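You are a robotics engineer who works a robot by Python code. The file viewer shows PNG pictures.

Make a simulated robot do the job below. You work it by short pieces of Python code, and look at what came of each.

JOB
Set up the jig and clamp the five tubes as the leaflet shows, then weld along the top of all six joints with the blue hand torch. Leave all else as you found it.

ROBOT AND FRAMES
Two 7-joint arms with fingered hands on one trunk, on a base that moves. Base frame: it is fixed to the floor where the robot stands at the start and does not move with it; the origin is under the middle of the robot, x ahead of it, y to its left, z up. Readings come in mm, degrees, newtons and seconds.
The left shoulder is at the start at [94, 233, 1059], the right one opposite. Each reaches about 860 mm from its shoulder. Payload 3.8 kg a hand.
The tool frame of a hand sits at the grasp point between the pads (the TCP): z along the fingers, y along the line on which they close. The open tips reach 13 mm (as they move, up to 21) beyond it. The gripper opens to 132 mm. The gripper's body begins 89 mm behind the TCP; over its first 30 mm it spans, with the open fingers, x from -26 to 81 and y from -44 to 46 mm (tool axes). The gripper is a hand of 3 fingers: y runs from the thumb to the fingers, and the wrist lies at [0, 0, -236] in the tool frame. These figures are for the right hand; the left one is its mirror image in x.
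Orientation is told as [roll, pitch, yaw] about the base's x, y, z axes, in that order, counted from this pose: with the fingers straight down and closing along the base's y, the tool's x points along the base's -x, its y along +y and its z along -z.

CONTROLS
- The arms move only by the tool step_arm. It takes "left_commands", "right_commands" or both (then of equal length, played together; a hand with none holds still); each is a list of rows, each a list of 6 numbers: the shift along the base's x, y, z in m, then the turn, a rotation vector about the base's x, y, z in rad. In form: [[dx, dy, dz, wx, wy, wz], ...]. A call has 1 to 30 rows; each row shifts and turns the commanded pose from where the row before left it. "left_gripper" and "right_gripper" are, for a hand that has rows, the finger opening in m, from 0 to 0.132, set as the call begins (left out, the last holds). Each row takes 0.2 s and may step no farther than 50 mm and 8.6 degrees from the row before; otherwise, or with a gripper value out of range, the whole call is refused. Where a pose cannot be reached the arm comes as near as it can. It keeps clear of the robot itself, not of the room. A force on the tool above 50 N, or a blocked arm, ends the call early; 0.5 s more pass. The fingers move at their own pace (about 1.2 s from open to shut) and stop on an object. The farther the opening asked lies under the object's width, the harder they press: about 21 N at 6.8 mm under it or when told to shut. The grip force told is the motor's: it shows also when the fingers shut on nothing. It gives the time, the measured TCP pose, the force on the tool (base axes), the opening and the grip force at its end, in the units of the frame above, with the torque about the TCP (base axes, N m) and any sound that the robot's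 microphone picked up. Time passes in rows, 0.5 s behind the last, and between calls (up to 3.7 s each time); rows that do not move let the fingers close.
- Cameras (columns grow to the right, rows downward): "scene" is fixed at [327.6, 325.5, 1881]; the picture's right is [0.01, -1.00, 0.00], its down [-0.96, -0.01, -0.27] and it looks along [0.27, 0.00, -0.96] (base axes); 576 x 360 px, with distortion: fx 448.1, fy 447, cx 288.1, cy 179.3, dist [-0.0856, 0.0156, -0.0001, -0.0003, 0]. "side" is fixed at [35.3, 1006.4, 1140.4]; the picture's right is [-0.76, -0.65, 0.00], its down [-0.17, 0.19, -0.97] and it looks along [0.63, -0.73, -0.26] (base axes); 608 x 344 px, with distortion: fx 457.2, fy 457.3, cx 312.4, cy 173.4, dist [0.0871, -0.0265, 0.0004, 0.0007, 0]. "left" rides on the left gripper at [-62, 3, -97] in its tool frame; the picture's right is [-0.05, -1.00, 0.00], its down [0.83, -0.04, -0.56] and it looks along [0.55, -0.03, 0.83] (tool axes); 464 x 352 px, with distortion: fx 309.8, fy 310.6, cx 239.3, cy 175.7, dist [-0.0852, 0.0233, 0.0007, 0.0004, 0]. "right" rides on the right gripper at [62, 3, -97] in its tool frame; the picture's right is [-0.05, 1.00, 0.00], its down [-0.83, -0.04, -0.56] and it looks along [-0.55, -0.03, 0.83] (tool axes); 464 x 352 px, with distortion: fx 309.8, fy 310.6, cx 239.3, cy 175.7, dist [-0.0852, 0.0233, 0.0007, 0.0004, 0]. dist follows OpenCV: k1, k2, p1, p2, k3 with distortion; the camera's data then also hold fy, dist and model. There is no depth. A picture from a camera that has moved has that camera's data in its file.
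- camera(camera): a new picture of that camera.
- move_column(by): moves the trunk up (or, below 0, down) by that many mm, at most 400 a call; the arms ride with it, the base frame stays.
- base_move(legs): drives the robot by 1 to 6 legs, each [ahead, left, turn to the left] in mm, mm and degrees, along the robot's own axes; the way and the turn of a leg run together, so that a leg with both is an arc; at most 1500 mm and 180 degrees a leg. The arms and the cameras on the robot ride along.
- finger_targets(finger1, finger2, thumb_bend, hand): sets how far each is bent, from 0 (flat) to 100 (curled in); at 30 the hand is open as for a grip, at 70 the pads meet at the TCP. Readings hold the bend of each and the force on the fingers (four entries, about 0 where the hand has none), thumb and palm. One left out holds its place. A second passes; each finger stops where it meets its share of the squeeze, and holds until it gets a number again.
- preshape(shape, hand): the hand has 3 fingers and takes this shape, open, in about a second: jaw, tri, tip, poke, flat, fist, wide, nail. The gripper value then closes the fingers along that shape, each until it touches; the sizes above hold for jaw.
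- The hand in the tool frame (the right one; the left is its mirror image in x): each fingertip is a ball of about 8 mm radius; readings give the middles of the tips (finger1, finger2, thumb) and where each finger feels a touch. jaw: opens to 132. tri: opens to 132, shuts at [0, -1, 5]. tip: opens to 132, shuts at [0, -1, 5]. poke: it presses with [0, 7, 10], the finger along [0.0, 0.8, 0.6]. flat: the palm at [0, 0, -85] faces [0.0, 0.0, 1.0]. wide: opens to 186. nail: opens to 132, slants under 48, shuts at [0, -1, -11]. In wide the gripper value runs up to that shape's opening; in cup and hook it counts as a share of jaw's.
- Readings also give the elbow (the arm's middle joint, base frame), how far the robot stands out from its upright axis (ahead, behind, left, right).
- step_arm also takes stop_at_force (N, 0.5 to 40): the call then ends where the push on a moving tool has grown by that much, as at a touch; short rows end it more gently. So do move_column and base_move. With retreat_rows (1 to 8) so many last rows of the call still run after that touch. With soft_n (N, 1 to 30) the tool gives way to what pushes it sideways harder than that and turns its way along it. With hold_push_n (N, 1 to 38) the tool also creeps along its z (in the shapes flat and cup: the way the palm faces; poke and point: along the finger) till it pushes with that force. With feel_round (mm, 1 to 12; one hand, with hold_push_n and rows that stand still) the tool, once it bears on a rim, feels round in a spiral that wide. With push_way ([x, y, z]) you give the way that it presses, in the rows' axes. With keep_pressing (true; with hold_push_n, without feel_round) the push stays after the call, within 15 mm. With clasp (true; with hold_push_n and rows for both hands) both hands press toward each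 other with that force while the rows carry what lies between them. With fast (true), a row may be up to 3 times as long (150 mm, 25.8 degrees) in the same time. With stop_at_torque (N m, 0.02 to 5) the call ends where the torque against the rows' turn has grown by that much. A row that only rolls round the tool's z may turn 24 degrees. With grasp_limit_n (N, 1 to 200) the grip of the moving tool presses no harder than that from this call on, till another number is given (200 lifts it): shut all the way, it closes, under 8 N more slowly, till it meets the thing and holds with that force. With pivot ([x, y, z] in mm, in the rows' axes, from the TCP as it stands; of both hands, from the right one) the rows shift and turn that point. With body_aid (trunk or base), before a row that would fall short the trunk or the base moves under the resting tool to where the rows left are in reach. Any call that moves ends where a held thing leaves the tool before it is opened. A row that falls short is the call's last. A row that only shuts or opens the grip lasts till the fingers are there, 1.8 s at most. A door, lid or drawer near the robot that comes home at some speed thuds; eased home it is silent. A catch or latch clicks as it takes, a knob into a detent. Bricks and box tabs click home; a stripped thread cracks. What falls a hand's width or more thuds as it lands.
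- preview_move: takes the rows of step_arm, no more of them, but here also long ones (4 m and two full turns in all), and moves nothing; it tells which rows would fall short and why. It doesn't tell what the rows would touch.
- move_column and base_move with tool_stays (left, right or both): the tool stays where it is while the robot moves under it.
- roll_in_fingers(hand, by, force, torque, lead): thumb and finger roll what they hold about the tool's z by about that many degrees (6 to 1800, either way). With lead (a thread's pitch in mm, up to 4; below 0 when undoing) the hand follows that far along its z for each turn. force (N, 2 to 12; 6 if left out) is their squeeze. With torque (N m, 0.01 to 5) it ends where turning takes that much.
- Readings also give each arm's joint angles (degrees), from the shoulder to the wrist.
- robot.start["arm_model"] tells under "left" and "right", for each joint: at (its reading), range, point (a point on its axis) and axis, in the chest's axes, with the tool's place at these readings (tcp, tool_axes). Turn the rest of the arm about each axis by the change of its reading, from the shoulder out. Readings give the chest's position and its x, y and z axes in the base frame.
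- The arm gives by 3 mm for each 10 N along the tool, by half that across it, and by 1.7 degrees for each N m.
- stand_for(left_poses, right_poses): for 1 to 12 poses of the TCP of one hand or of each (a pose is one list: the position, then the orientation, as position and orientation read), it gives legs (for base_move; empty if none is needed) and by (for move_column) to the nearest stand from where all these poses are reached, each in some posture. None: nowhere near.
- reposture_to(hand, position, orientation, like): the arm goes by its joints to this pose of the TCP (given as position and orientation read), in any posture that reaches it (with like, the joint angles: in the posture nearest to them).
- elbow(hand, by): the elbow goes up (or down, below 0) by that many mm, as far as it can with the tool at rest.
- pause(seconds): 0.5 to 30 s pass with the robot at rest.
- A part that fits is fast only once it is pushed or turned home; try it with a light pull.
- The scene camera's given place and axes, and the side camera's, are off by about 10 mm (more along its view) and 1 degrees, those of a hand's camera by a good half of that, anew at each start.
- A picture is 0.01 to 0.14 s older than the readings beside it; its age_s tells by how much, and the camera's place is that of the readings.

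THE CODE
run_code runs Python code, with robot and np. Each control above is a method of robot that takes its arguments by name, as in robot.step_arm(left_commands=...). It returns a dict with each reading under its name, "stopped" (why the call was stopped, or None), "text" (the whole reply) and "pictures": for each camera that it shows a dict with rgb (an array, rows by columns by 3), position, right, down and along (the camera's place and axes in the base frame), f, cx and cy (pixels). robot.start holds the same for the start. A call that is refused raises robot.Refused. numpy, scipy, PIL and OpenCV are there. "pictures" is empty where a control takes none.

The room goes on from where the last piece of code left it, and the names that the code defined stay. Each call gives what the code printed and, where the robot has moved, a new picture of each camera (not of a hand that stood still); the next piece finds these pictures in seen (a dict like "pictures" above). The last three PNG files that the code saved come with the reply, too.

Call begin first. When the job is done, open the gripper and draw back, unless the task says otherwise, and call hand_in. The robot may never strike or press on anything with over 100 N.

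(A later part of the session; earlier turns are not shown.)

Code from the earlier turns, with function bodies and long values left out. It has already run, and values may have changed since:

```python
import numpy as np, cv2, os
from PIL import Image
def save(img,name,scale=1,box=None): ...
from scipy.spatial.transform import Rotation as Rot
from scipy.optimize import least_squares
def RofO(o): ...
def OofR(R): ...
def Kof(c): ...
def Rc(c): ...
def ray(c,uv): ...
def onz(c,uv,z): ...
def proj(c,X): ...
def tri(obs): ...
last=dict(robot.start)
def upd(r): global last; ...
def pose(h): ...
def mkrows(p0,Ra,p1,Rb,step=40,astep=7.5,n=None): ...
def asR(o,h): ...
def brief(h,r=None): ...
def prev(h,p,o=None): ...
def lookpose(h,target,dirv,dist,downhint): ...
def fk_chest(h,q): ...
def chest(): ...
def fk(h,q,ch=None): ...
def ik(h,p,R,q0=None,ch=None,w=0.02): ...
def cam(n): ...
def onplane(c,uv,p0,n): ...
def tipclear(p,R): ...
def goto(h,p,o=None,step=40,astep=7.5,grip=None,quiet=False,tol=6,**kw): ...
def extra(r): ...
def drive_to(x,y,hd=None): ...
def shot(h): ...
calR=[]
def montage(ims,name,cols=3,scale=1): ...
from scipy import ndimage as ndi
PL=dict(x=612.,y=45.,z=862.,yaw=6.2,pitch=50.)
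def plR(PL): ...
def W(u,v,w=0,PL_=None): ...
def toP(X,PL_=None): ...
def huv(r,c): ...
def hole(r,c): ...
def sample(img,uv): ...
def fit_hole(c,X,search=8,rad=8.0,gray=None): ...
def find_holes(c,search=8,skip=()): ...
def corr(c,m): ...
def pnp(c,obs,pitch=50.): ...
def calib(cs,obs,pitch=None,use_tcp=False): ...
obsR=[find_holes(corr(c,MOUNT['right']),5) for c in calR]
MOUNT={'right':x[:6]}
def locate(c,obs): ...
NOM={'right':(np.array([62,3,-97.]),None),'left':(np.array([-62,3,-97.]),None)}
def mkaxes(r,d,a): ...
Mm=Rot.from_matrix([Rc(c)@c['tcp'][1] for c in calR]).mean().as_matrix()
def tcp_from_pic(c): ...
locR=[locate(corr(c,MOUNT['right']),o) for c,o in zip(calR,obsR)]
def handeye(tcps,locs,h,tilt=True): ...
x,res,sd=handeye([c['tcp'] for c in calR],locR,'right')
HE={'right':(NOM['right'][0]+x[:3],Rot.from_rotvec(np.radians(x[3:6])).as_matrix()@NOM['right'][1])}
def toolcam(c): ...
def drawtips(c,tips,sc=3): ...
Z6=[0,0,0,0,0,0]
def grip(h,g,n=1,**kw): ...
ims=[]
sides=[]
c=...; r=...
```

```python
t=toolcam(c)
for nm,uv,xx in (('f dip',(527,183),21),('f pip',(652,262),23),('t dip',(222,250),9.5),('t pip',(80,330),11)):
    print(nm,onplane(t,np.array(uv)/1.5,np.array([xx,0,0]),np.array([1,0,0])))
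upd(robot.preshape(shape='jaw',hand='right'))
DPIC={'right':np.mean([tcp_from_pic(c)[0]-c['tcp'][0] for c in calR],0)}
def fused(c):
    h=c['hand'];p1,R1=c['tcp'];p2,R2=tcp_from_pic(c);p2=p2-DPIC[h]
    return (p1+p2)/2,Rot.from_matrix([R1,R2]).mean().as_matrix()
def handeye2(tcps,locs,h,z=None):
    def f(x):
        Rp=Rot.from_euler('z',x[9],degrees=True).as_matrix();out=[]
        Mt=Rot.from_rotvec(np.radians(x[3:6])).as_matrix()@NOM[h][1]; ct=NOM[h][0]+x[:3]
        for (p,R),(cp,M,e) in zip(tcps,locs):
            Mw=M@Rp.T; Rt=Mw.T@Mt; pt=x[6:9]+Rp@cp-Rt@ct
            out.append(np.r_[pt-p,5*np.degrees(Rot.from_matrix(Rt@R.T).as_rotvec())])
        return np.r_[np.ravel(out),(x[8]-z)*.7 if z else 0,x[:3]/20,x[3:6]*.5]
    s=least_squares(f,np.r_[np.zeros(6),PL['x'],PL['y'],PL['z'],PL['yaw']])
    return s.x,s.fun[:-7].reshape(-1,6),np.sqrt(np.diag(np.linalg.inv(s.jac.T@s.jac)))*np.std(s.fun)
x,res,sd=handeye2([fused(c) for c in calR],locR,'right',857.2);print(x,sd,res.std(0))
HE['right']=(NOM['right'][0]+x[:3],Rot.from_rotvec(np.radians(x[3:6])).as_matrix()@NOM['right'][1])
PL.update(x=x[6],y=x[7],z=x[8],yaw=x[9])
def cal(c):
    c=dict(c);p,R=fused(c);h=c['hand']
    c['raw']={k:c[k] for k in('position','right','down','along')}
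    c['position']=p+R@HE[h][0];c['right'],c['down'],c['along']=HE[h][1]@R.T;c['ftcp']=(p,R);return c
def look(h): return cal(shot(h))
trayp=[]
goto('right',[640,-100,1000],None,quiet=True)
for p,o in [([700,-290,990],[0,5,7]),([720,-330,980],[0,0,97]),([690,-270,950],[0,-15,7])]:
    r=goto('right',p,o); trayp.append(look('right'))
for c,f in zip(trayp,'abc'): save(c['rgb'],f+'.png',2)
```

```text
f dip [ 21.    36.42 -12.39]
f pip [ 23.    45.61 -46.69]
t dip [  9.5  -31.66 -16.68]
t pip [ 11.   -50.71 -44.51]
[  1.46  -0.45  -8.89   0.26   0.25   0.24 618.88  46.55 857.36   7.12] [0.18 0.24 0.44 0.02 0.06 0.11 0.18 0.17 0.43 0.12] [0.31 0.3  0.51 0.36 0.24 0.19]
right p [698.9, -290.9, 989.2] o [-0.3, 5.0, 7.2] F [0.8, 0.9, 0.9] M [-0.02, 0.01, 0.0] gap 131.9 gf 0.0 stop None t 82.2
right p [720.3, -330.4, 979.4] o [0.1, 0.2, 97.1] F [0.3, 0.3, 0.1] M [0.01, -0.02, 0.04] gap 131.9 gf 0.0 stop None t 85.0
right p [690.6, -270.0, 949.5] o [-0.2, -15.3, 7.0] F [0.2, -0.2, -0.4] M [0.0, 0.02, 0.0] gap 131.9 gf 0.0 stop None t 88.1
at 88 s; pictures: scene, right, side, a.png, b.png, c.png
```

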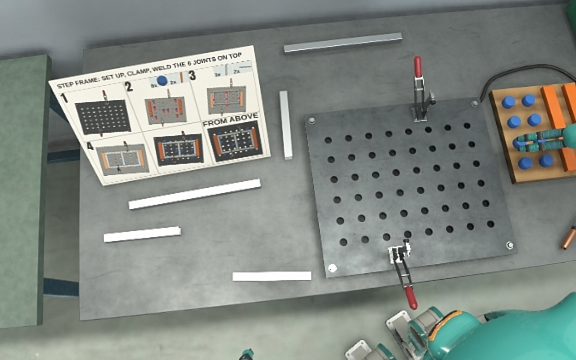

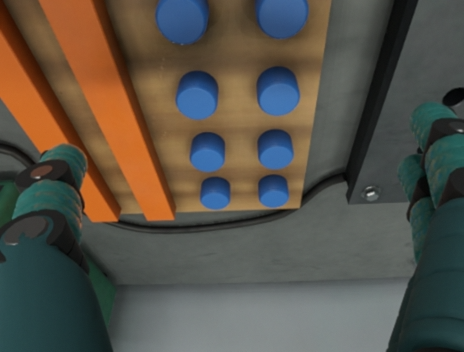

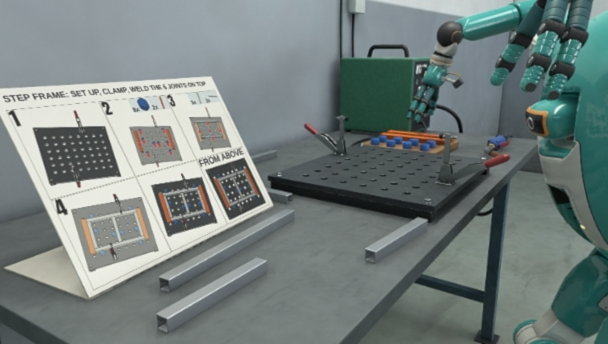

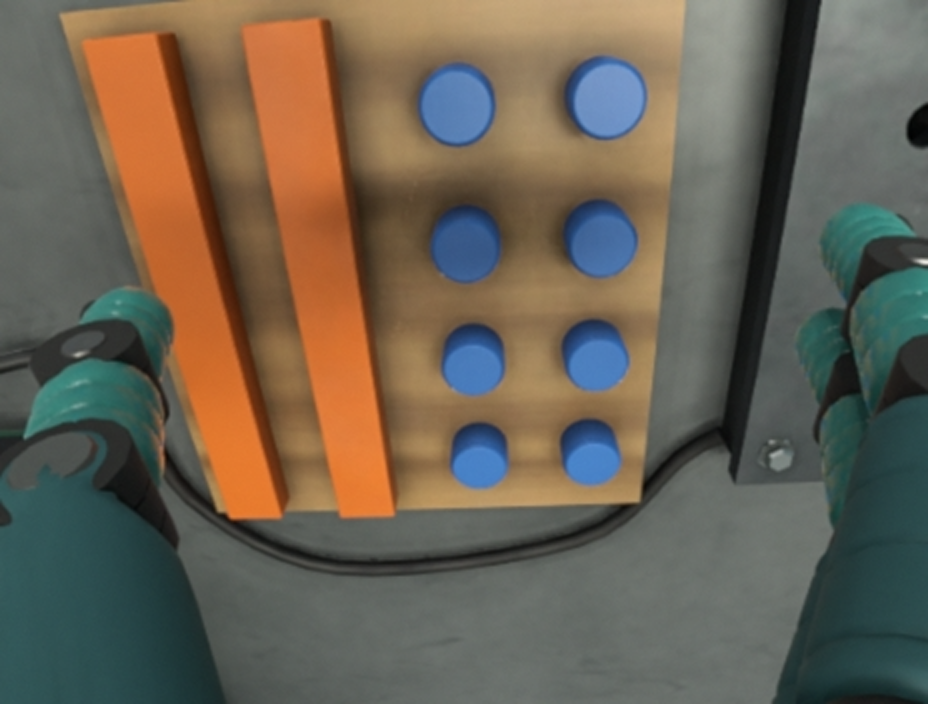

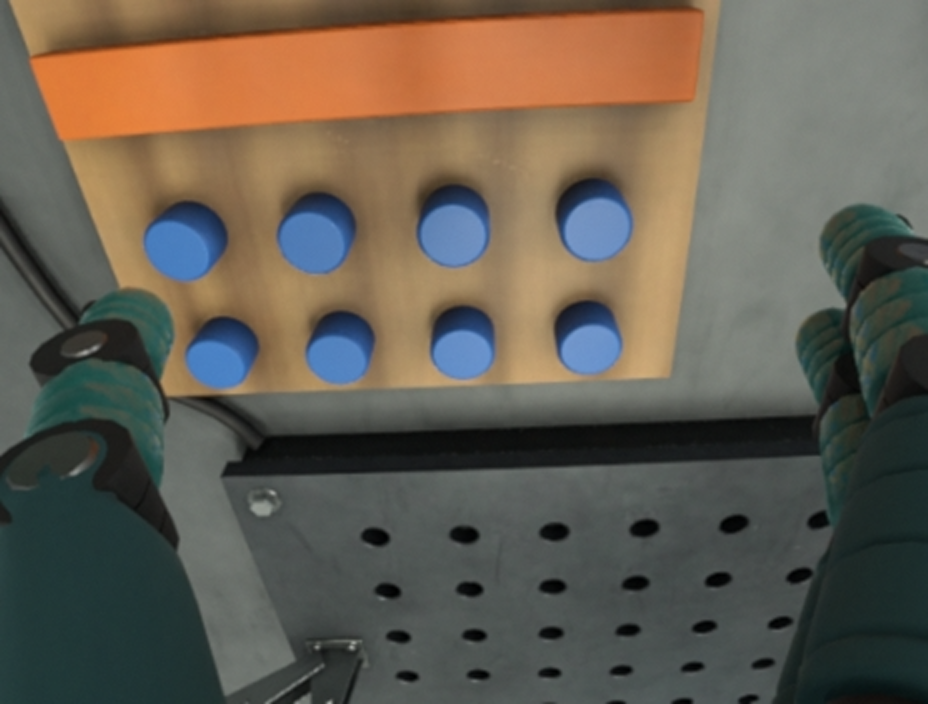

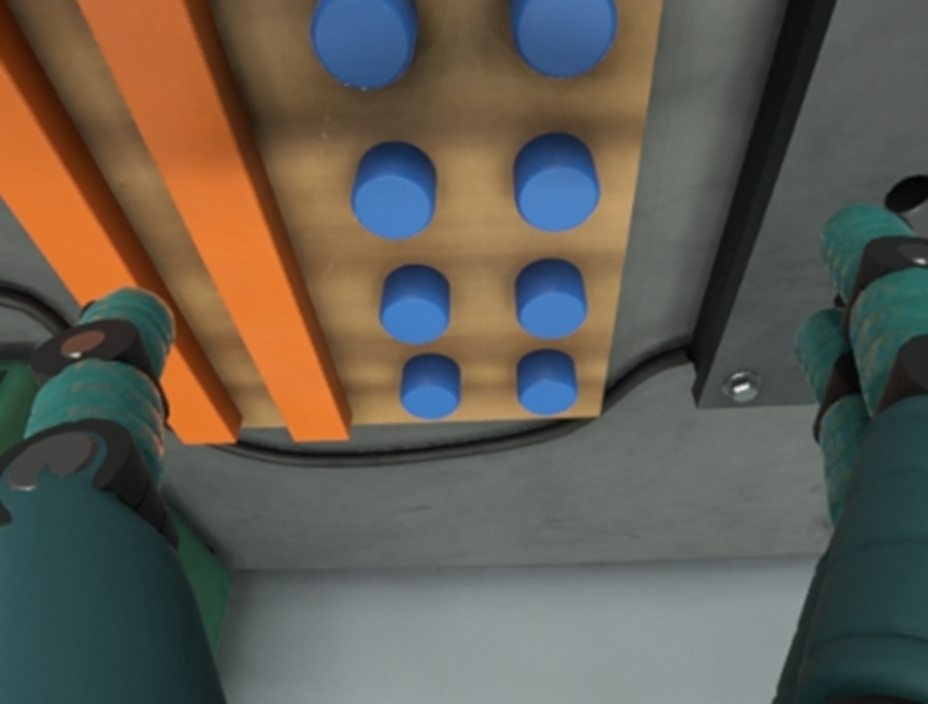

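```python
def norm_xy(c,X):
    Y=(np.array(X)-np.array(c['position']))@Rc(c).T; return Y[:,:2]/Y[:,2:3]
def n2pix(c,n): return proj(c,np.array(c['position'])+np.c_[n,np.ones(len(n))]@Rc(c)*100)
from scipy.spatial import ConvexHull
def hull(c,X):
    n=norm_xy(c,X); return n[ConvexHull(n).vertices]
def hull_samples(Hh,f,sp=2.):
    pts=[];nr=[]
    A=Hh;B=np.roll(Hh,-1,0)
    for a,b in zip(A,B):
        Ln=np.linalg.norm(b-a)*f
        if Ln<.3: continue
        k=max(1,int(Ln/sp));t=(np.arange(k)+.5)/k;d=(b-a)/np.linalg.norm(b-a)
        pts.append(a+np.outer(t,b-a));nr.append(np.tile([d[1],-d[0]],(k,1)))
    return np.vstack(pts),np.vstack(nr)
def sdist(Hh,p):
    d=np.roll(Hh,-1,0)-Hh;d/=np.linalg.norm(d,axis=1,keepdims=True)+1e-12;n=np.c_[d[:,1],-d[:,0]]
    return (p@n.T-(Hh*n).sum(1)).max(1)
def fingermask(c):
    im=c['rgb'].astype(int);m=(im[...,1]-im[...,0]>22)&(im[...,1]-im[...,2]>-18)&(im[...,1]>1.35*im[...,0])
    m=ndi.binary_opening(m,iterations=1)
    return ndi.binary_dilation(ndi.binary_closing(m,iterations=6),iterations=3)
def edge_pts(c,X,score,rng,minc,mask=None):
    Hh=hull(c,X);p,n=hull_samples(Hh,c['f']);ok=np.abs(p).max(1)<0.95;p,n=p[ok],n[ok]
    if len(p)==0: return p
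    s=np.arange(-rng-2,rng+2.01,.25)
    q=p[:,None]+n[:,None]*s[None,:,None]/c['f'];uv=n2pix(c,q.reshape(-1,2)).reshape(q.shape)
    Hm,Wm=score.shape
    ok=(uv[...,0].min(1)>1)&(uv[...,1].min(1)>1)&(uv[...,0].max(1)<Wm-2)&(uv[...,1].max(1)<Hm-2)
    if mask is not None: ok&=sample(mask.astype(float),uv).max(1)<.1
    pr=sample(score,uv);g=-ndi.gaussian_filter1d(pr,3,axis=1,order=1,mode='nearest')*4
    if minc<0: g=np.abs(g)
    g[:,:8]=-1e3;g[:,-8:]=-1e3;j=g.argmax(1);ii=np.arange(len(j));ok&=(g[ii,j]>abs(minc))&(j>8)&(j<len(s)-9)
    a,b,d=g[ii,j-1],g[ii,j],g[ii,np.minimum(j+1,len(s)-1)];off=np.clip(.5*(a-d)/(a-2*b+d-1e-9),-1,1)
    return (p+n*(s[j]+off*.25)[:,None]/c['f'])[ok]
def silfit(cs,scorefn,shapes,x0,rngs=(8,4,2.5),minc=6,prior=None,masks=None,scores=None):
    x=np.array(x0,float);sc=scores or [scorefn(c['rgb'].astype(float)) for c in cs];mk=masks or [fingermask(c) if 'hand' in c else None for c in cs]
    for rng in rngs:
        E=[[edge_pts(c,X,s,rng,minc,m) for X in shapes(x)] for c,s,m in zip(cs,sc,mk)]
        def f(x):
            sh=shapes(x);o=[sdist(hull(c,X),e)*c['f'] for c,Ec in zip(cs,E) for X,e in zip(sh,Ec) if len(e)]
            if prior: o.append(np.atleast_1d(prior(x)))
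            return np.concatenate(o)
        s=least_squares(f,x,loss='soft_l1' if rng>3 else 'cauchy',f_scale=.5,max_nfev=25);x=s.x
    silfit.E=E
    return x,np.median(np.abs(s.fun)),len(s.fun)
def cyl(x,y,z0,z1,r,n=40):
    th=np.linspace(0,2*np.pi,n,endpoint=False);c_=np.c_[x+r*np.cos(th),y+r*np.sin(th)]
    return np.vstack([np.c_[c_,np.full(n,z0)],np.c_[c_,np.full(n,z1)]])
BOXV=np.array([[i,j,k] for i in(-.5,.5) for j in(-.5,.5) for k in(0,1)])
def box(x,y,z0,yaw,l,w,h): return (BOXV*[l,w,h])@Rot.from_euler('z',yaw,degrees=True).as_matrix().T+[x,y,z0]
blue=lambda im: im[...,2]-im[...,0]
orange=lambda im: 255*(im[...,0]-im[...,1])/(im[...,0]+im[...,1]+10)
def overlay(c,shapes,sc=2,pts=None,col=(255,255,0),im=None):
    if im is None: im=cv2.resize(c['rgb'],None,fx=sc,fy=sc,interpolation=cv2.INTER_CUBIC)
    for X in shapes:
        if ((X-c['position'])@c['along']).min()<10: continue
        p,_=hull_samples(hull(c,X),c['f'],3);p=p[np.abs(p).max(1)<1]
        if len(p):
            for u in (n2pix(c,p)+.5)*sc-.5: cv2.circle(im,(int(round(u[0])),int(round(u[1]))),1 if sc>2.5 else 0,col,-1)
    for X in (pts if pts is not None else []):
        u=(proj(c,X)+.5)*sc-.5;cv2.drawMarker(im,(int(round(u[0])),int(round(u[1]))),(255,0,0),cv2.MARKER_CROSS,9,1)
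    return im
a,b,c3=trayp
ua=[(606,98),(601,243),(596,361),(591,457),(457,106),(466,249),(474,365),(480,461)]
ub=[(590,346),(463,351),(339,356),(219,360),(597,229),(453,234),(315,239),(182,245)]
pin0=np.array([tri([(a,np.array(p)/2),(b,np.array(q)/2)])[0] for p,q in zip(ua,ub)]);print(pin0)
z=pin0[:,2].mean()
sh=lambda x:[cyl(x[3+2*i],x[4+2*i],x[0],x[1],x[2]) for i in range(8)]
xp,e,n=silfit(trayp,blue,sh,np.r_[z-20,z,14,pin0[:,:2].ravel()],rngs=(5,2.5));print(xp,e,n)
pins=xp[3:].reshape(8,2)
cor=[tri([(a,np.array(p)/2),(b,np.array(q)/2)])[0] for p,q in [((322,18),(695,101)),((243,27),(703,10)),((394,516),(61,139)),((340,517),(30,57))]];print(np.array(cor))
cor2=onz(a,np.array([(161,33),(83,39),(283,518),(229,519)])/2,np.mean(cor,0)[2]);print(cor2)
m1=np.mean(cor,0);m2=cor2.mean(0)
shb=lambda x:[box(x[4+3*i],x[5+3*i],x[0],x[6+3*i],x[1],x[2],x[3]) for i in range(2)]
xb,e,n=silfit(trayp,orange,shb,[xp[0],220,28,m1[2]-xp[0],m1[0],m1[1],7,m2[0],m2[1],7],minc=3);print(xb,e,n)
montage([overlay(c,sh(xp)+shb(xb),1.5) for c in trayp],'a.png',2)
```

```text
[[ 667.64 -249.88  861.56]
 [ 722.42 -242.73  861.24]
 [ 776.89 -235.58  860.74]
 [ 832.03 -228.22  859.  ]
 [ 674.55 -303.73  862.5 ]
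 [ 729.6  -296.71  860.84]
 [ 784.49 -289.6   858.55]
 [ 840.31 -282.57  856.65]]
[ 844.53  862.13   13.89  667.6  -249.65  722.53 -242.62  777.51 -235.67  832.52 -228.69  674.41 -304.55  729.26 -297.68  784.34 -290.67  839.32
 -283.64] 0.33403465144730493 1190
[[ 648.23 -353.13  860.39]
 [ 652.6  -381.76  860.  ]
 [ 877.68 -324.8   860.26]
 [ 880.91 -353.23  860.58]]
[[ 656.75 -411.12  860.31]
 [ 659.97 -440.84  860.31]
 [ 886.22 -383.63  860.31]
 [ 890.24 -413.31  860.31]]
[ 848.02  230.72   29.71   13.69  764.65 -353.82    7.13  772.28 -412.76    7.07] 0.2691130229480316 1377
at 88 s; pictures: a.png
```

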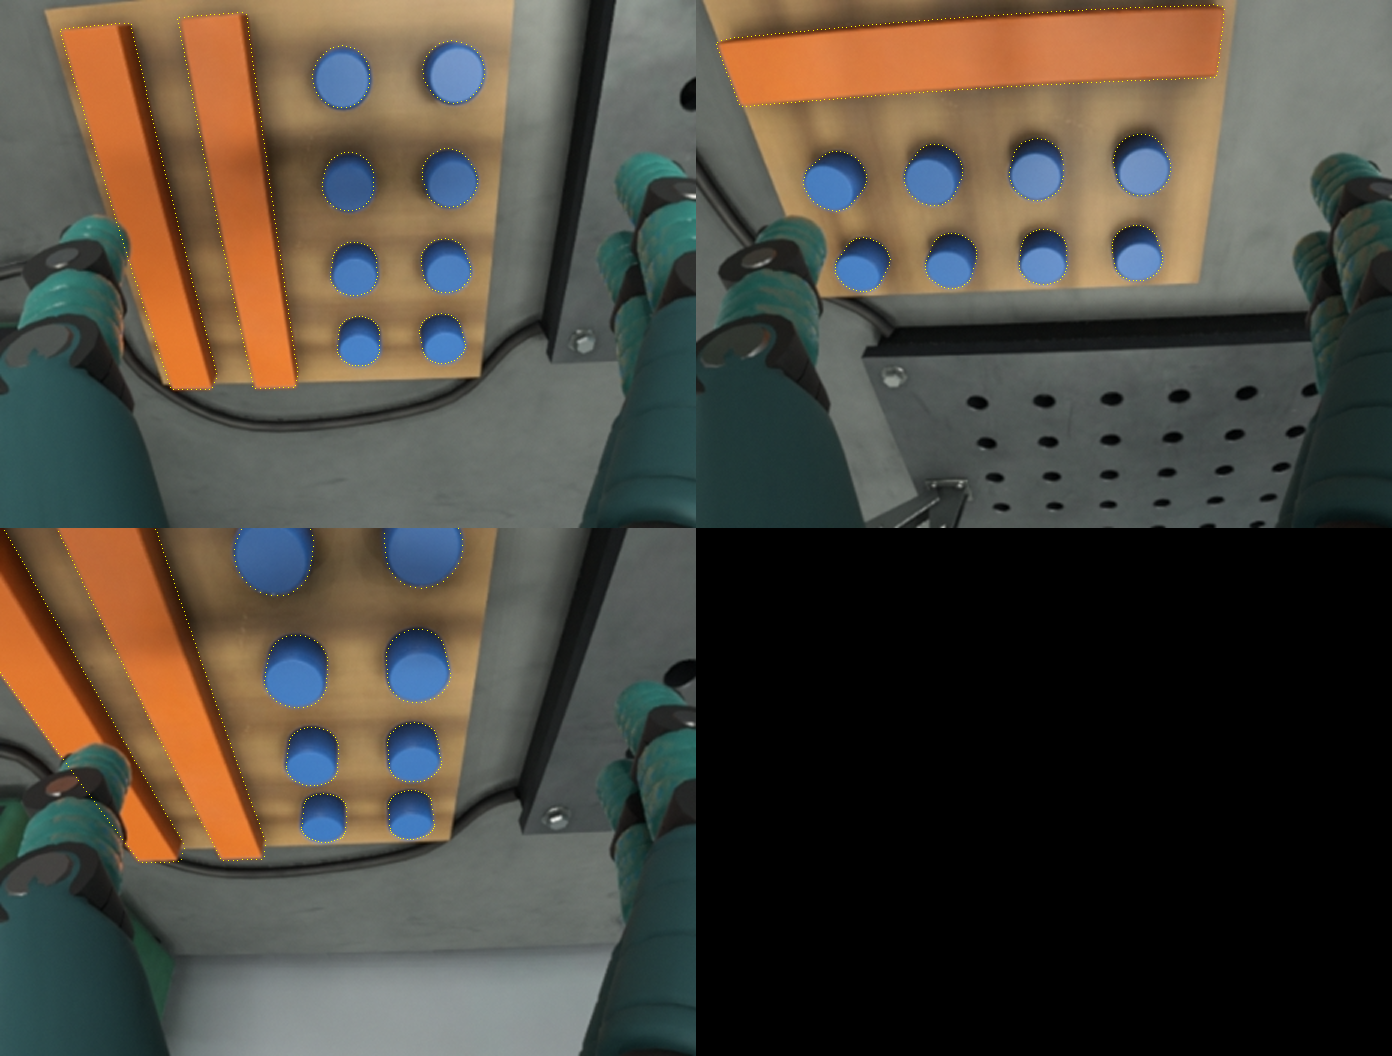

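```python
def rel(h,d=(0,0,0),w=(0,0,0),n=None,step=40,grip=None,still=0,quiet=True,**kw):
    d=np.array(d,float);w=np.radians(np.array(w,float))
    if n is None: n=max(1,int(np.ceil(max(np.linalg.norm(d)/step,np.degrees(np.linalg.norm(w))/7.5))))
    a={h+'_commands':[list(np.r_[d/1000/n,w/n])]*n+[Z6]*still}
    if grip is not None: a[h+'_gripper']=grip/1000
    r=upd(robot.step_arm(**a,**kw))
    if not quiet: brief(h,r)
    if extra(r) and not quiet: print('   ',extra(r))
    return r
YAW=PL['yaw'];ZT=845.5;ZPT=861.8
def fit_tray_pin(c,xy):
    x,e,n=silfit([c],blue,lambda x:[cyl(x[0],x[1],ZT,ZPT,13.9)],xy,rngs=(6,2.5));return x,e,n
def over_pin(i,yaw):
    R=RofO([0,0,yaw]);off=R@np.array([0,1.3,0])
    goto('right',np.r_[pins[i],ZPT+30]-off,R)
    grip('right',40)
    c=look('right');x,e,n=fit_tray_pin(c,pins[i]);print('pin',x,'was',pins[i],e,n)
    d=np.r_[x,0]-off-c['ftcp'][0];d[2]=0;print('corr',d,'z',c['ftcp'][0][2])
    return c,x,d
goto('right',[680,-260,930],[0,0,YAW],grip=40)
c,x,d=over_pin(0,YAW)
Image.fromarray(overlay(c,[cyl(*x,ZT,ZPT,13.9)],2)).save('a.png');print(last['right_fingertips'])
```

```text
right p [679.9, -261.0, 929.0] o [0.1, 0.1, 6.9] F [1.1, 0.6, 0.2] M [0.01, 0.01, -0.04] gap 84.7 gf 0.0 stop None t 89.1
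right p [668.2, -249.9, 893.0] o [0.0, 0.1, 7.3] F [1.0, 0.6, 0.2] M [-0.02, -0.01, -0.02] gap 41.1 gf 0.2 stop None t 90.0
pin [ 668.31 -249.02] was [ 667.6  -249.65] 0.5613420182397502 90
corr [ 0.41 -1.15  0.  ] z 893.1587866496948
[[13.0, 27.2, 5.5], [-11.9, 27.8, 5.4], [0.4, -29.0, 3.6]]
at 90 s; pictures: scene, right, side, a.png
```

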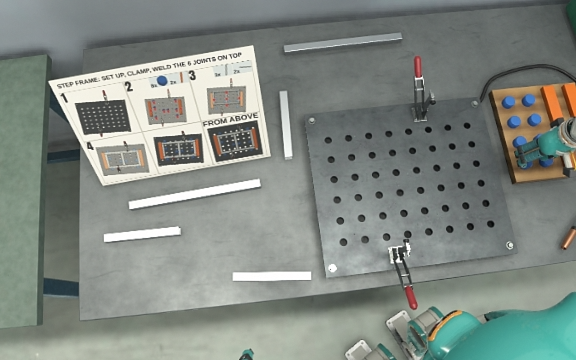

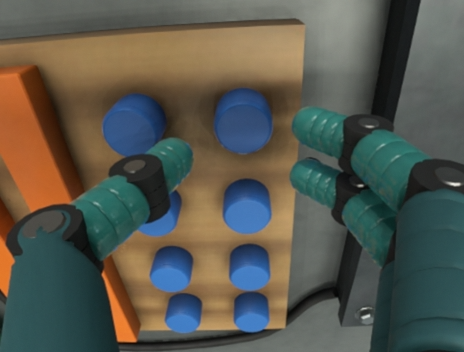

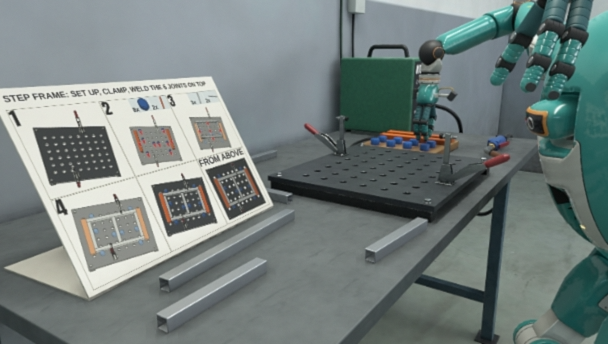

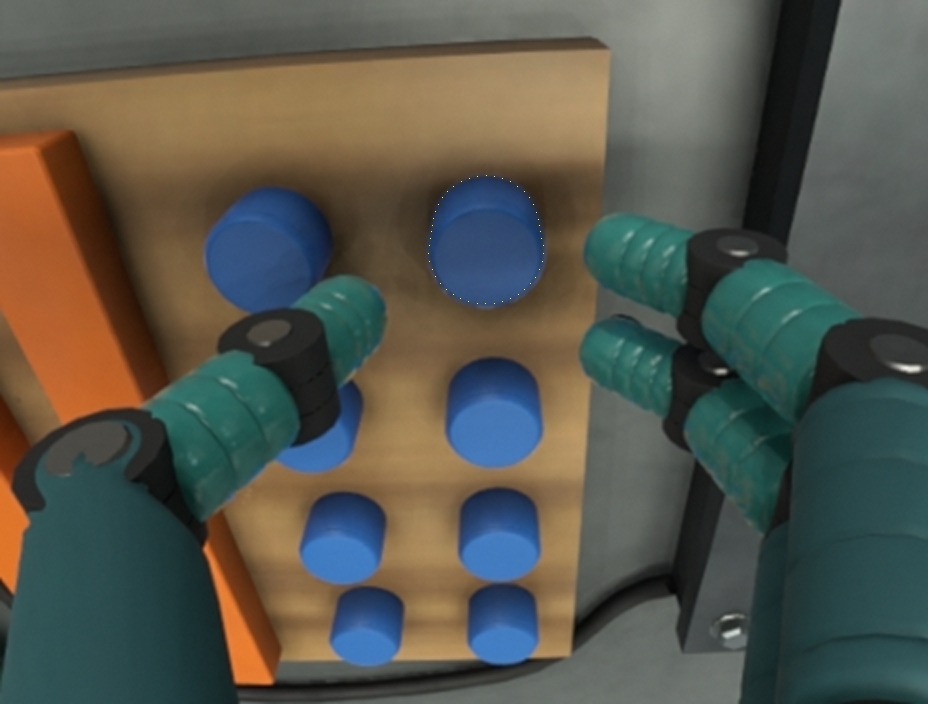

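```python
trayp.append(c)
xp,e,n=silfit(trayp,blue,sh,xp,rngs=(3,2.5));print(xp,e,n)
pins=xp[3:].reshape(8,2)
x1,e,n=silfit([c],blue,lambda x:[cyl(x[0],x[1],x[2],x[3],14)],[*x,ZT,ZPT],rngs=(4,2.5));print(x1,e,n)
rel('right',d*0.7)
r=rel('right',[0,0,861.5-c['ftcp'][0][2]],step=4,stop_at_force=3,quiet=False)
r=grip('right',20,grasp_limit_n=15); brief('right'); print(r['right_fingertips'],r['right_finger forces'],extra(r))
```

```text
[ 845.42  862.13   13.99  668.3  -249.04  722.79 -242.33  777.6  -235.41  832.5  -228.53  675.17 -304.1   729.32 -297.57  784.56 -290.2   839.42
 -283.37] 0.4046881435239201 1592
[ 667.47 -248.96  848.29  864.74] 0.088207789553883 92
right p [668.3, -251.6, 861.4] o [0.2, 0.0, 7.4] F [0.1, 0.3, 0.4] M [-0.01, 0.04, -0.02] gap 38.8 gf 0.0 stop None t 93.0
right p [669.0, -251.4, 861.1] o [0.1, 0.0, 7.4] F [-0.5, -0.5, 0.4] M [0.01, 0.0, -0.02] gap 24.7 gf 11.3 stop None t 94.3
[[12.0, 19.0, 4.1], [-12.3, 18.6, 3.9], [0.3, -18.4, 2.5]] [2.9, 2.6, 0.1, 0.0, 6.7, 0.0]
at 94 s; pictures: scene, right, side
```

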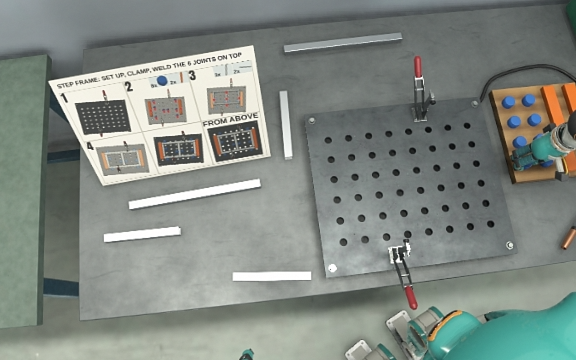

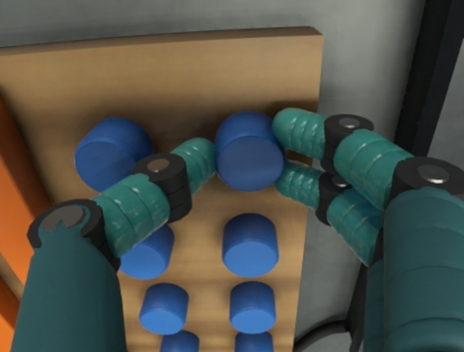

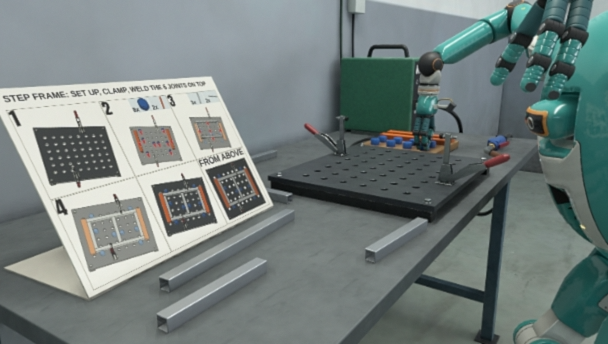

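```python
cg=look('right')
r=rel('right',[0,0,40],step=5,stop_at_force=8,quiet=False)
r=rel('right',[0,0,30],quiet=False)
def cylT(x):
    R=Rot.from_rotvec(np.radians([x[3],x[4],0])).as_matrix()
    return cyl(0,0,0,x[6],x[5])@R.T+x[:3]
def pin_in_hand(c,x0=(0,2,-1,0,0,14.2,16.5)):
    t=toolcam(c)
    x,e,n=silfit([t],blue,lambda x:[cylT(x)],x0,rngs=(7,3,2.5),prior=lambda x:np.r_[(x[5]-14.2)*30,(x[6]-16.5)*30,x[3:5]*.3],minc=5)
    return x,e,n
c=look('right')
for q in (cg,c): print(pin_in_hand(q))
x=pin_in_hand(c)[0]
save(overlay(toolcam(c),[cylT(x)],4),'a.png',1,(700,300,1400,900))
s=cam('side');u=proj(s,pose('right')[0]).astype(int);save(s['rgb'],'b.png',8,(u[0]-50,u[1]-30,u[0]+50,u[1]+45))
```

```text
right p [668.2, -251.2, 901.8] o [0.1, -0.1, 7.4] F [0.4, -0.5, -1.8] M [0.0, 0.02, -0.01] gap 22.9 gf 8.4 stop None t 96.4
right p [667.7, -251.2, 931.5] o [0.1, -0.1, 7.4] F [-0.6, -0.1, -1.6] M [0.02, -0.01, 0.01] gap 22.9 gf 8.2 stop None t 97.1
(array([ 0.81,  2.56, -3.24,  0.46, -0.28, 14.2 , 16.5 ]), np.float64(0.10179425388060111), 57)
(array([ 0.49,  2.65, -2.04,  0.84, -0.05, 14.2 , 16.5 ]), np.float64(0.08018175336775515), 50)
at 97 s; pictures: scene, right, side, a.png, b.png
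```

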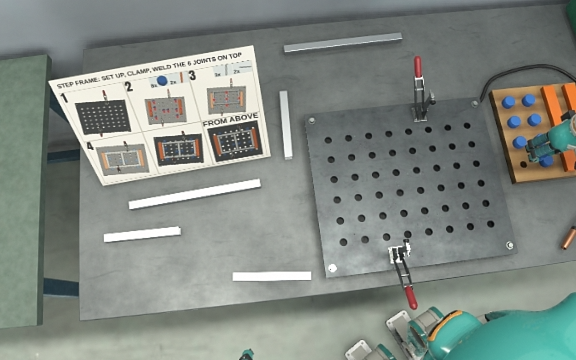

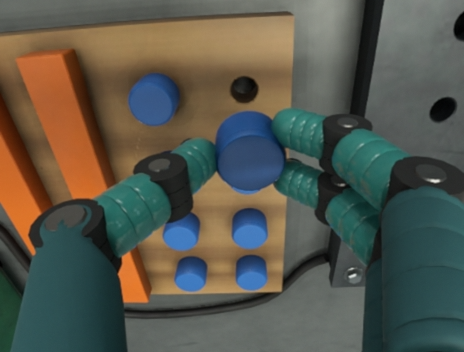

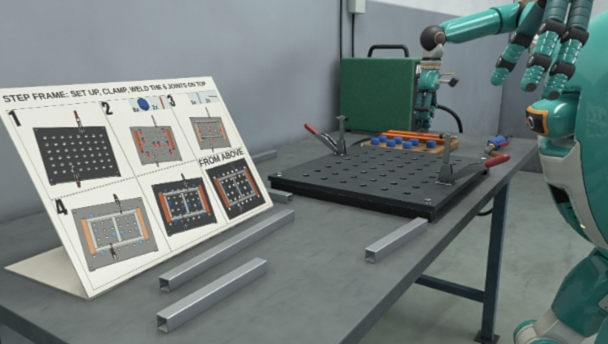

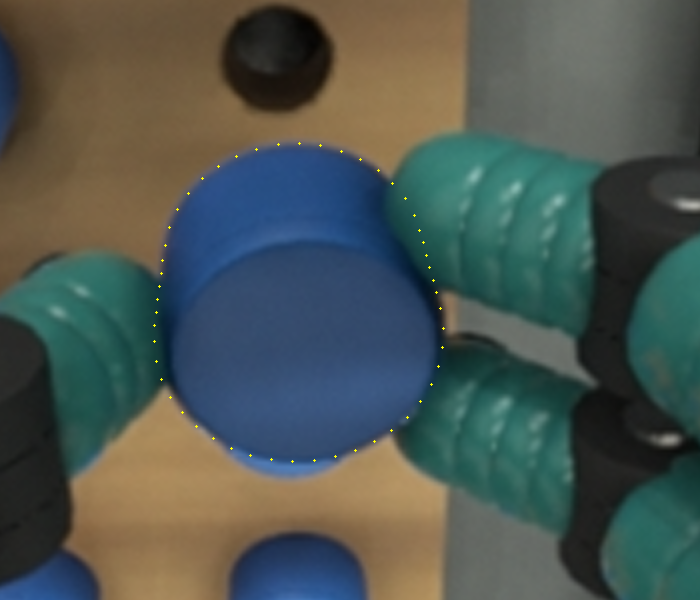

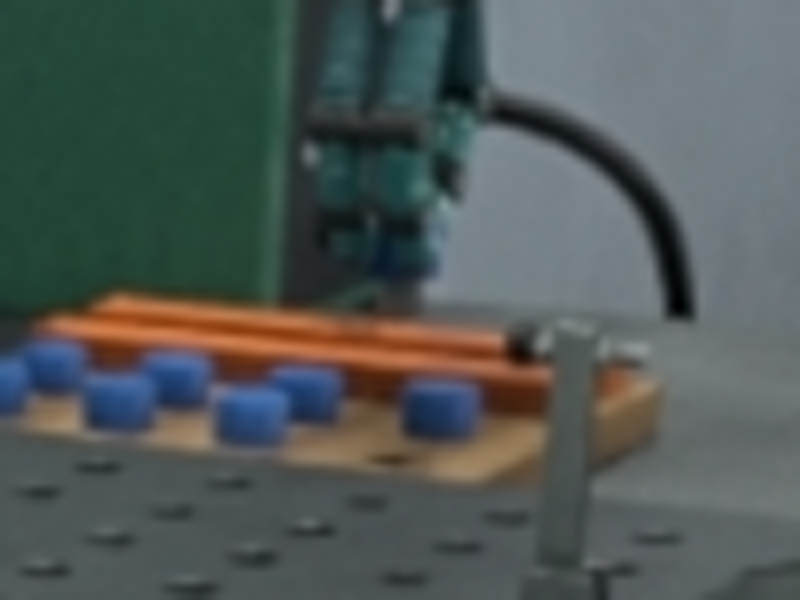

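```python
FILLED=set()
def vis(h,c=None,search=6,skip=None,pr=(0.8,0.15),verbose=True):
    c=c or look(h)
    obs=find_holes(c,search,skip if skip is not None else FILLED)
    p0,Ra=c['ftcp']
    if len(obs)<3: 
        print('few holes',len(obs)); return toP(p0),plR(PL).T@Ra,c,len(obs)
    X=np.array([hole(a[0],a[1]) for a in obs]);U=np.array([a[2] for a in obs])
    def mk(m):
        R=Rot.from_rotvec(np.radians(m[3:])).as_matrix()@Ra;p=p0+m[:3];q=dict(c);q['position']=p+R@HE[h][0];q['right'],q['down'],q['along']=HE[h][1]@R.T;q['ftcp']=(p,R);return q
    s=least_squares(lambda m:np.r_[(proj(mk(m),X)-U).ravel()/.15,m[:3]/pr[0],m[3:]/pr[1]],np.zeros(6),loss='soft_l1',f_scale=2)
    q=mk(s.x);p,R=q['ftcp']
    if verbose: print('vis n',len(obs),'shift',s.x,'rms',np.sqrt(np.mean(s.fun[:-6]**2)).round(2)*.15)
    return toP(p),plR(PL).T@R,q,len(obs)
def align_pin(rc,xin,h='right',iters=4,tol=.35):
    tgt=huv(*rc);Rin=Rot.from_rotvec(np.radians([xin[3],xin[4],0])).as_matrix();tip=xin[:3]+Rin@[0,0,30]
    for it in range(iters):
        p,R,c,n=vis(h,verbose=(it==0));e=(tgt-(p+R@tip));hgt=-e[2];e[2]=0
        print('  err',e[:2],'tip h',round(hgt,1),'n',n)
        if np.linalg.norm(e)<tol: break
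        rel(h,plR(PL)@e,still=1)
    return c,p,R
xin=x
goto('right',W(*huv(5,6)[:2],75),[0,0,YAW])
R=RofO([0,0,YAW]);goto('right',W(*huv(5,6)[:2],42)-R@np.r_[xin[:2],0],R)
c,p,R=align_pin((5,6),xin)
xin2,e,n=pin_in_hand(c);print(xin2,e,n)
s=cam('side');u=proj(s,pose('right')[0]).astype(int);save(s['rgb'],'b.png',8,(u[0]-50,u[1]-30,u[0]+50,u[1]+45))
```

```text
right p [510.9, -93.0, 931.6] o [-0.5, 0.2, 6.8] F [-0.4, 0.9, -1.0] M [0.0, 0.0, -0.01] gap 22.7 gf 6.0 stop None t 100.7
right p [510.4, -94.6, 898.6] o [0.4, -0.3, 7.3] F [0.3, 0.7, -1.6] M [0.02, 0.02, -0.01] gap 21.4 gf 4.1 stop None t 101.6
vis n 11 shift [ 1.04 -0.11  0.71 -0.08 -0.08 -0.02] rms 0.075
  err [-1.17 -0.66] tip h 13.4 n 11
  err [-0.59  0.22] tip h 13.1 n 10
  err [ 0.39 -0.01] tip h 13.5 n 11
  err [ 0.25 -0.01] tip h 13.6 n 11
[ 2.31  2.67 -2.94  1.06 -4.95 14.2  16.5 ] 0.13435828021946858 54
at 104 s; pictures: scene, right, side, b.png
```

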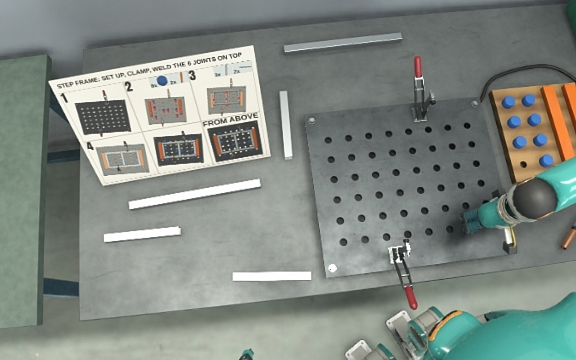

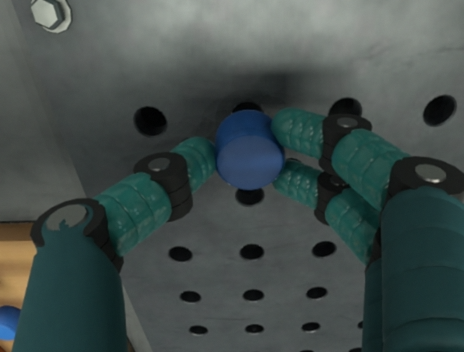

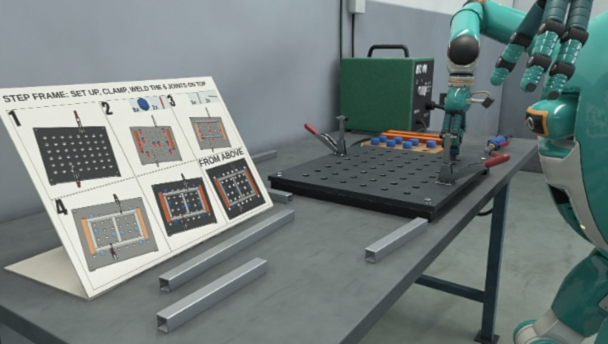

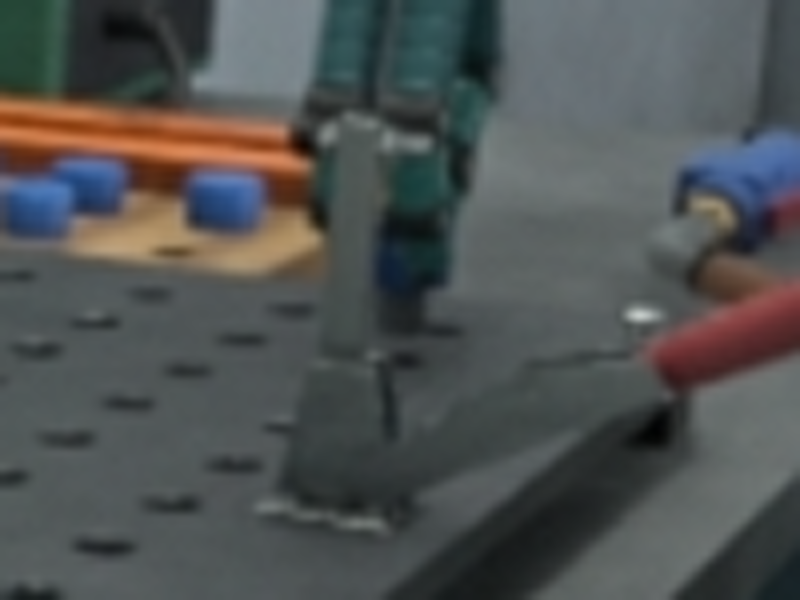

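```python
print(last['right_fingertips'],last['right_finger forces'],last['right_bend'],last['right_finger_gap'],last['right_finger_force'])
print([k for k in last if k.startswith('right')])
im1=overlay(toolcam(c),[cylT(xin2)],4)[300:900,700:1400]; im0=overlay(toolcam(cg),[cylT(xin2)],4)[300:900,700:1400]
montage([im0,im1],'a.png',2)
```

```text
[[12.1, 18.4, 5.3], [-11.9, 19.5, 5.2], [0.4, -18.6, 4.2]] [2.5, 2.5, 0.0, 0.1, 4.1, 0.1] [63.0, 63.0, 64.0] 21.2 5.5
['right_position', 'right_orientation', 'right_force', 'right_moment', 'right_finger_gap', 'right_finger_force', 'right_shape', 'right_bend', 'right_finger forces', 'right_fingertips', 'right_joint angles', 'right_elbow', "right joints allow a turn about the tool's z of", 'right_touch', 'right_mean force']
at 104 s; pictures: a.png
```

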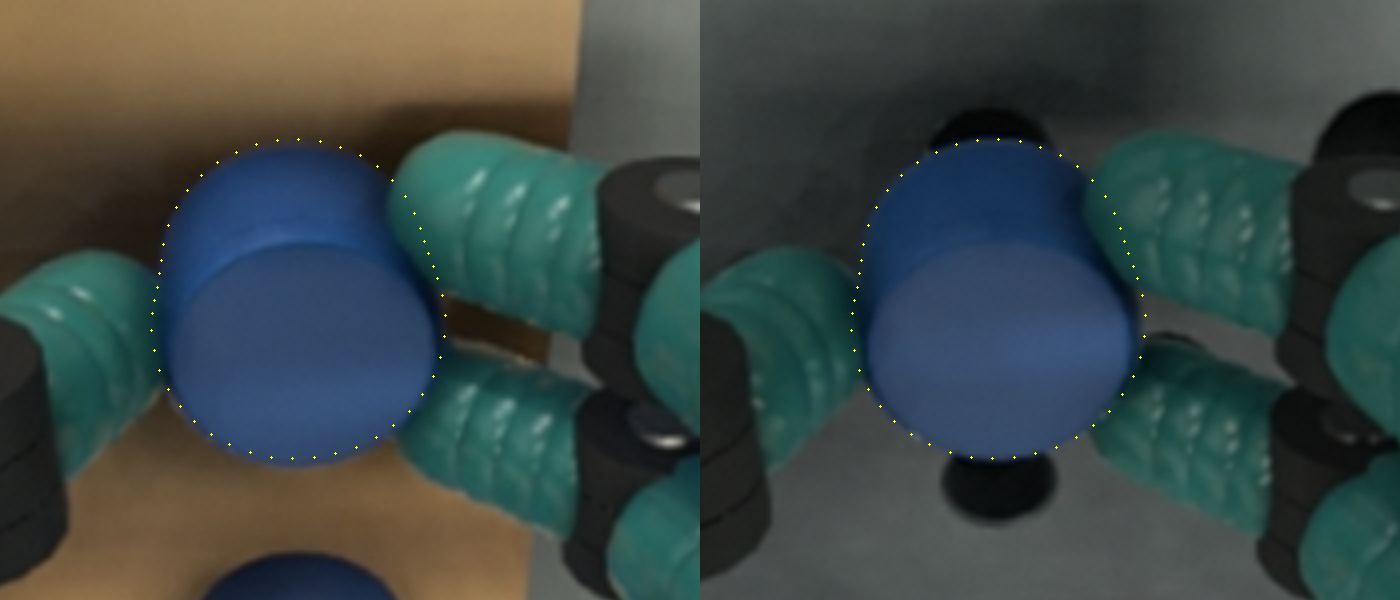

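```python
def pin_in_hand(c,x0=(0.5,2.5,-2.5,0,0,14.2,16.5)):
    t=toolcam(c)
    x,e,n=silfit([t],blue,lambda x:[cylT(x)],x0,rngs=(7,3,2.5),prior=lambda x:np.r_[(x[5]-14.2)*30,(x[6]-16.5)*30,x[3:5]*10],minc=5)
    return x,e,n
r=grip('right',14,grasp_limit_n=14);brief('right');print(r['right_touch'])
xin,e,n=pin_in_hand(look('right'));print(xin,e,n)
c,p,R=align_pin((5,6),xin)
hb=(p+R@(xin[:3]+[0,0,16.5]))[2];print('head bottom above plate',hb)
r=rel('right',[0,0,-hb-1],step=2.5,stop_at_force=4,quiet=False)
p,R,c,n=vis('right');xi,e,n=pin_in_hand(c);print(xi,p+R@(xi[:3]+[0,0,16.5]))
```

```text
right p [511.4, -95.5, 898.4] o [0.4, -0.2, 7.3] F [-0.8, -0.5, -1.6] M [0.0, -0.01, -0.01] gap 21.6 gf 14.7 stop None t 104.4
[[7.4, 14.4, 5.0], [-8.7, 14.0, 4.1], [0.5, -12.3, 3.7]]
[ 0.75  2.44 -2.48 -0.   -0.   14.2  16.5 ] 0.16620076351261853 56
vis n 11 shift [-0.26 -0.7   0.4  -0.05 -0.07 -0.04] rms 0.0645
  err [ 0.59 -0.22] tip h 14.0 n 11
  err [ 0.61 -0.19] tip h 14.0 n 11
  err [-0.55  0.97] tip h 14.1 n 10
  err [ 0.23 -0.92] tip h 13.7 n 11
head bottom above plate 27.150903040568625
right p [510.3, -95.0, 873.3] o [0.4, -0.3, 7.3] F [0.8, 0.4, -0.2] M [0.0, -0.01, -0.01] gap 21.6 gf 13.9 stop stopped in row 12 (right hand): the force on the tool changed by as much as was asked; the commanded pose now lies on the row's line, as far along as the tool got t 110.5
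    stopped in row 12 (right hand): the force on the tool changed by as much as was asked; the commanded pose now lies on the row's line, as far along as the tool got
vis n 7 shift [ 1.2  -0.86 -0.21  0.02  0.02  0.04] rms 0.042
[ 0.48  2.7  -2.17  0.   -0.   14.2  16.5 ] [-124.98 -125.13    1.41]
at 110 s; pictures: scene, right, side
```

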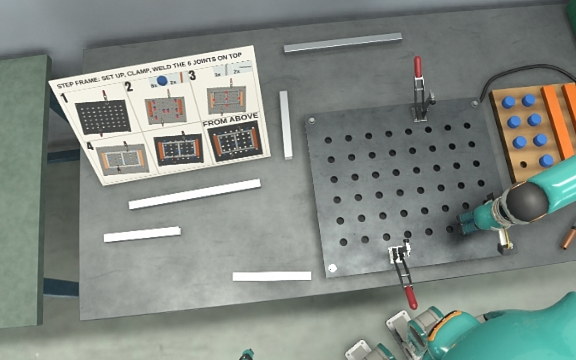

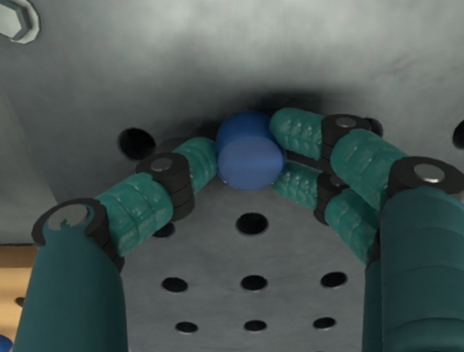

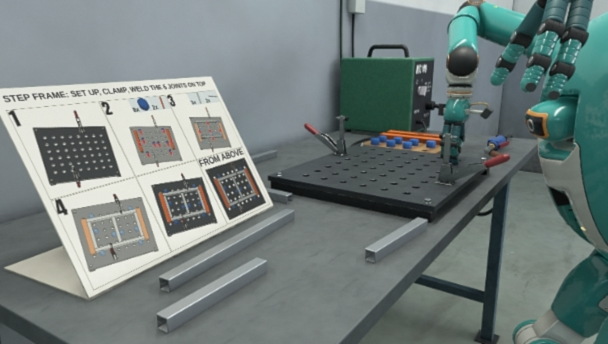

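```python
r=rel('right',[0,0,-4],n=4,stop_at_force=7,quiet=False)
r=grip('right',42);brief('right')
rel('right',[0,0,45],step=15)
FILLED.add((5,6))
p,R,c,n=vis('right')
def fit_plate_pin(c,rc):
    X=hole(*rc)
    x,e,n=silfit([c],blue,lambda x:[cyl(x[0],x[1],x[2],x[2]+x[3],x[4])],[X[0],X[1],X[2],16.5,14.2],rngs=(6,2.5),prior=lambda x:np.r_[(x[:2]-X[:2])*10])
    return np.r_[toP(x[:3])-huv(*rc),x[3:]],e,n
print(fit_plate_pin(c,(5,6)))
```

```text
right p [510.8, -94.6, 872.4] o [0.3, -0.2, 7.3] F [1.8, -2.1, 9.4] M [0.0, 0.02, 0.03] gap 21.7 gf 14.7 stop stopped in row 4 (right hand): the force on the tool changed by as much as was asked; the commanded pose now lies on the row's line, as far along as the tool got t 112.0
    stopped in row 4 (right hand): the force on the tool changed by as much as was asked; the commanded pose now lies on the row's line, as far along as the tool got
right p [511.0, -94.4, 874.4] o [0.4, -0.1, 7.4] F [-0.6, -0.7, 0.2] M [-0.01, -0.03, 0.01] gap 40.1 gf 0.0 stop None t 114.0
vis n 17 shift [ 0.58  0.43 -0.28 -0.05 -0.   -0.02] rms 0.0555
(array([ 0.  ,  0.06,  1.54, 16.44, 14.1 ]), np.float64(0.10930362367518588), 87)
at 115 s; pictures: scene, right, side
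```

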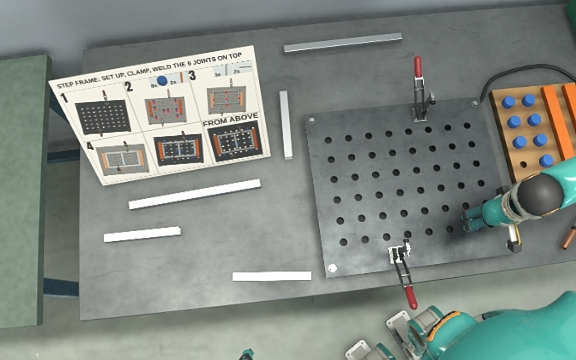

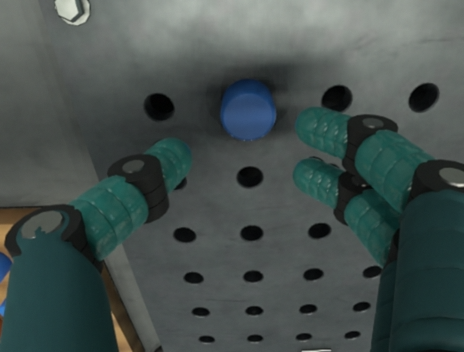

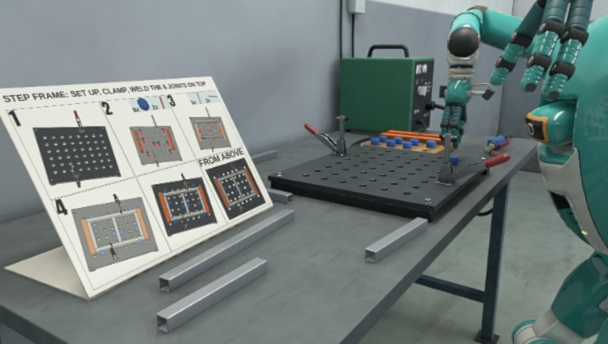

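```python
goto('right',[640,-250,950],[0,0,YAW],quiet=True)
barp=[]
for p,o in (([700,-362,935],[0,0,YAW]),([790,-351,935],[0,0,YAW]),([764.6,-353.8,895],[0,0,YAW])):
    goto('right',p,o,grip=42); barp.append(look('right'))
bo=lambda im: 255*(im[...,0]-im[...,1])/(im[...,0]+im[...,1]+10)
xb2,e,n=silfit(barp+trayp[:3],bo,shb,xb,rngs=(4,2.5),minc=3);print(xb2,e,n)
montage([overlay(c,shb(xb2),1.5) for c in barp],'a.png',2)
```

```text
right p [695.4, -363.6, 936.5] o [0.2, 0.0, 6.9] F [0.1, -0.5, 0.8] M [0.02, -0.01, -0.02] gap 40.0 gf 0.0 stop None t 118.2
right p [793.2, -352.4, 936.9] o [-0.2, 0.2, 7.4] F [-0.5, 0.3, 0.2] M [0.0, 0.01, -0.01] gap 40.0 gf 0.1 stop None t 119.2
right p [765.2, -352.3, 894.1] o [0.1, -0.1, 6.9] F [0.1, -0.4, -0.3] M [0.0, -0.04, -0.01] gap 40.0 gf 0.0 stop None t 119.9
[ 847.63  232.59   30.13   13.43  765.12 -353.8     7.19  772.95 -413.47    6.97] 0.4330667251552502 2943
at 120 s; pictures: scene, right, side, a.png
```

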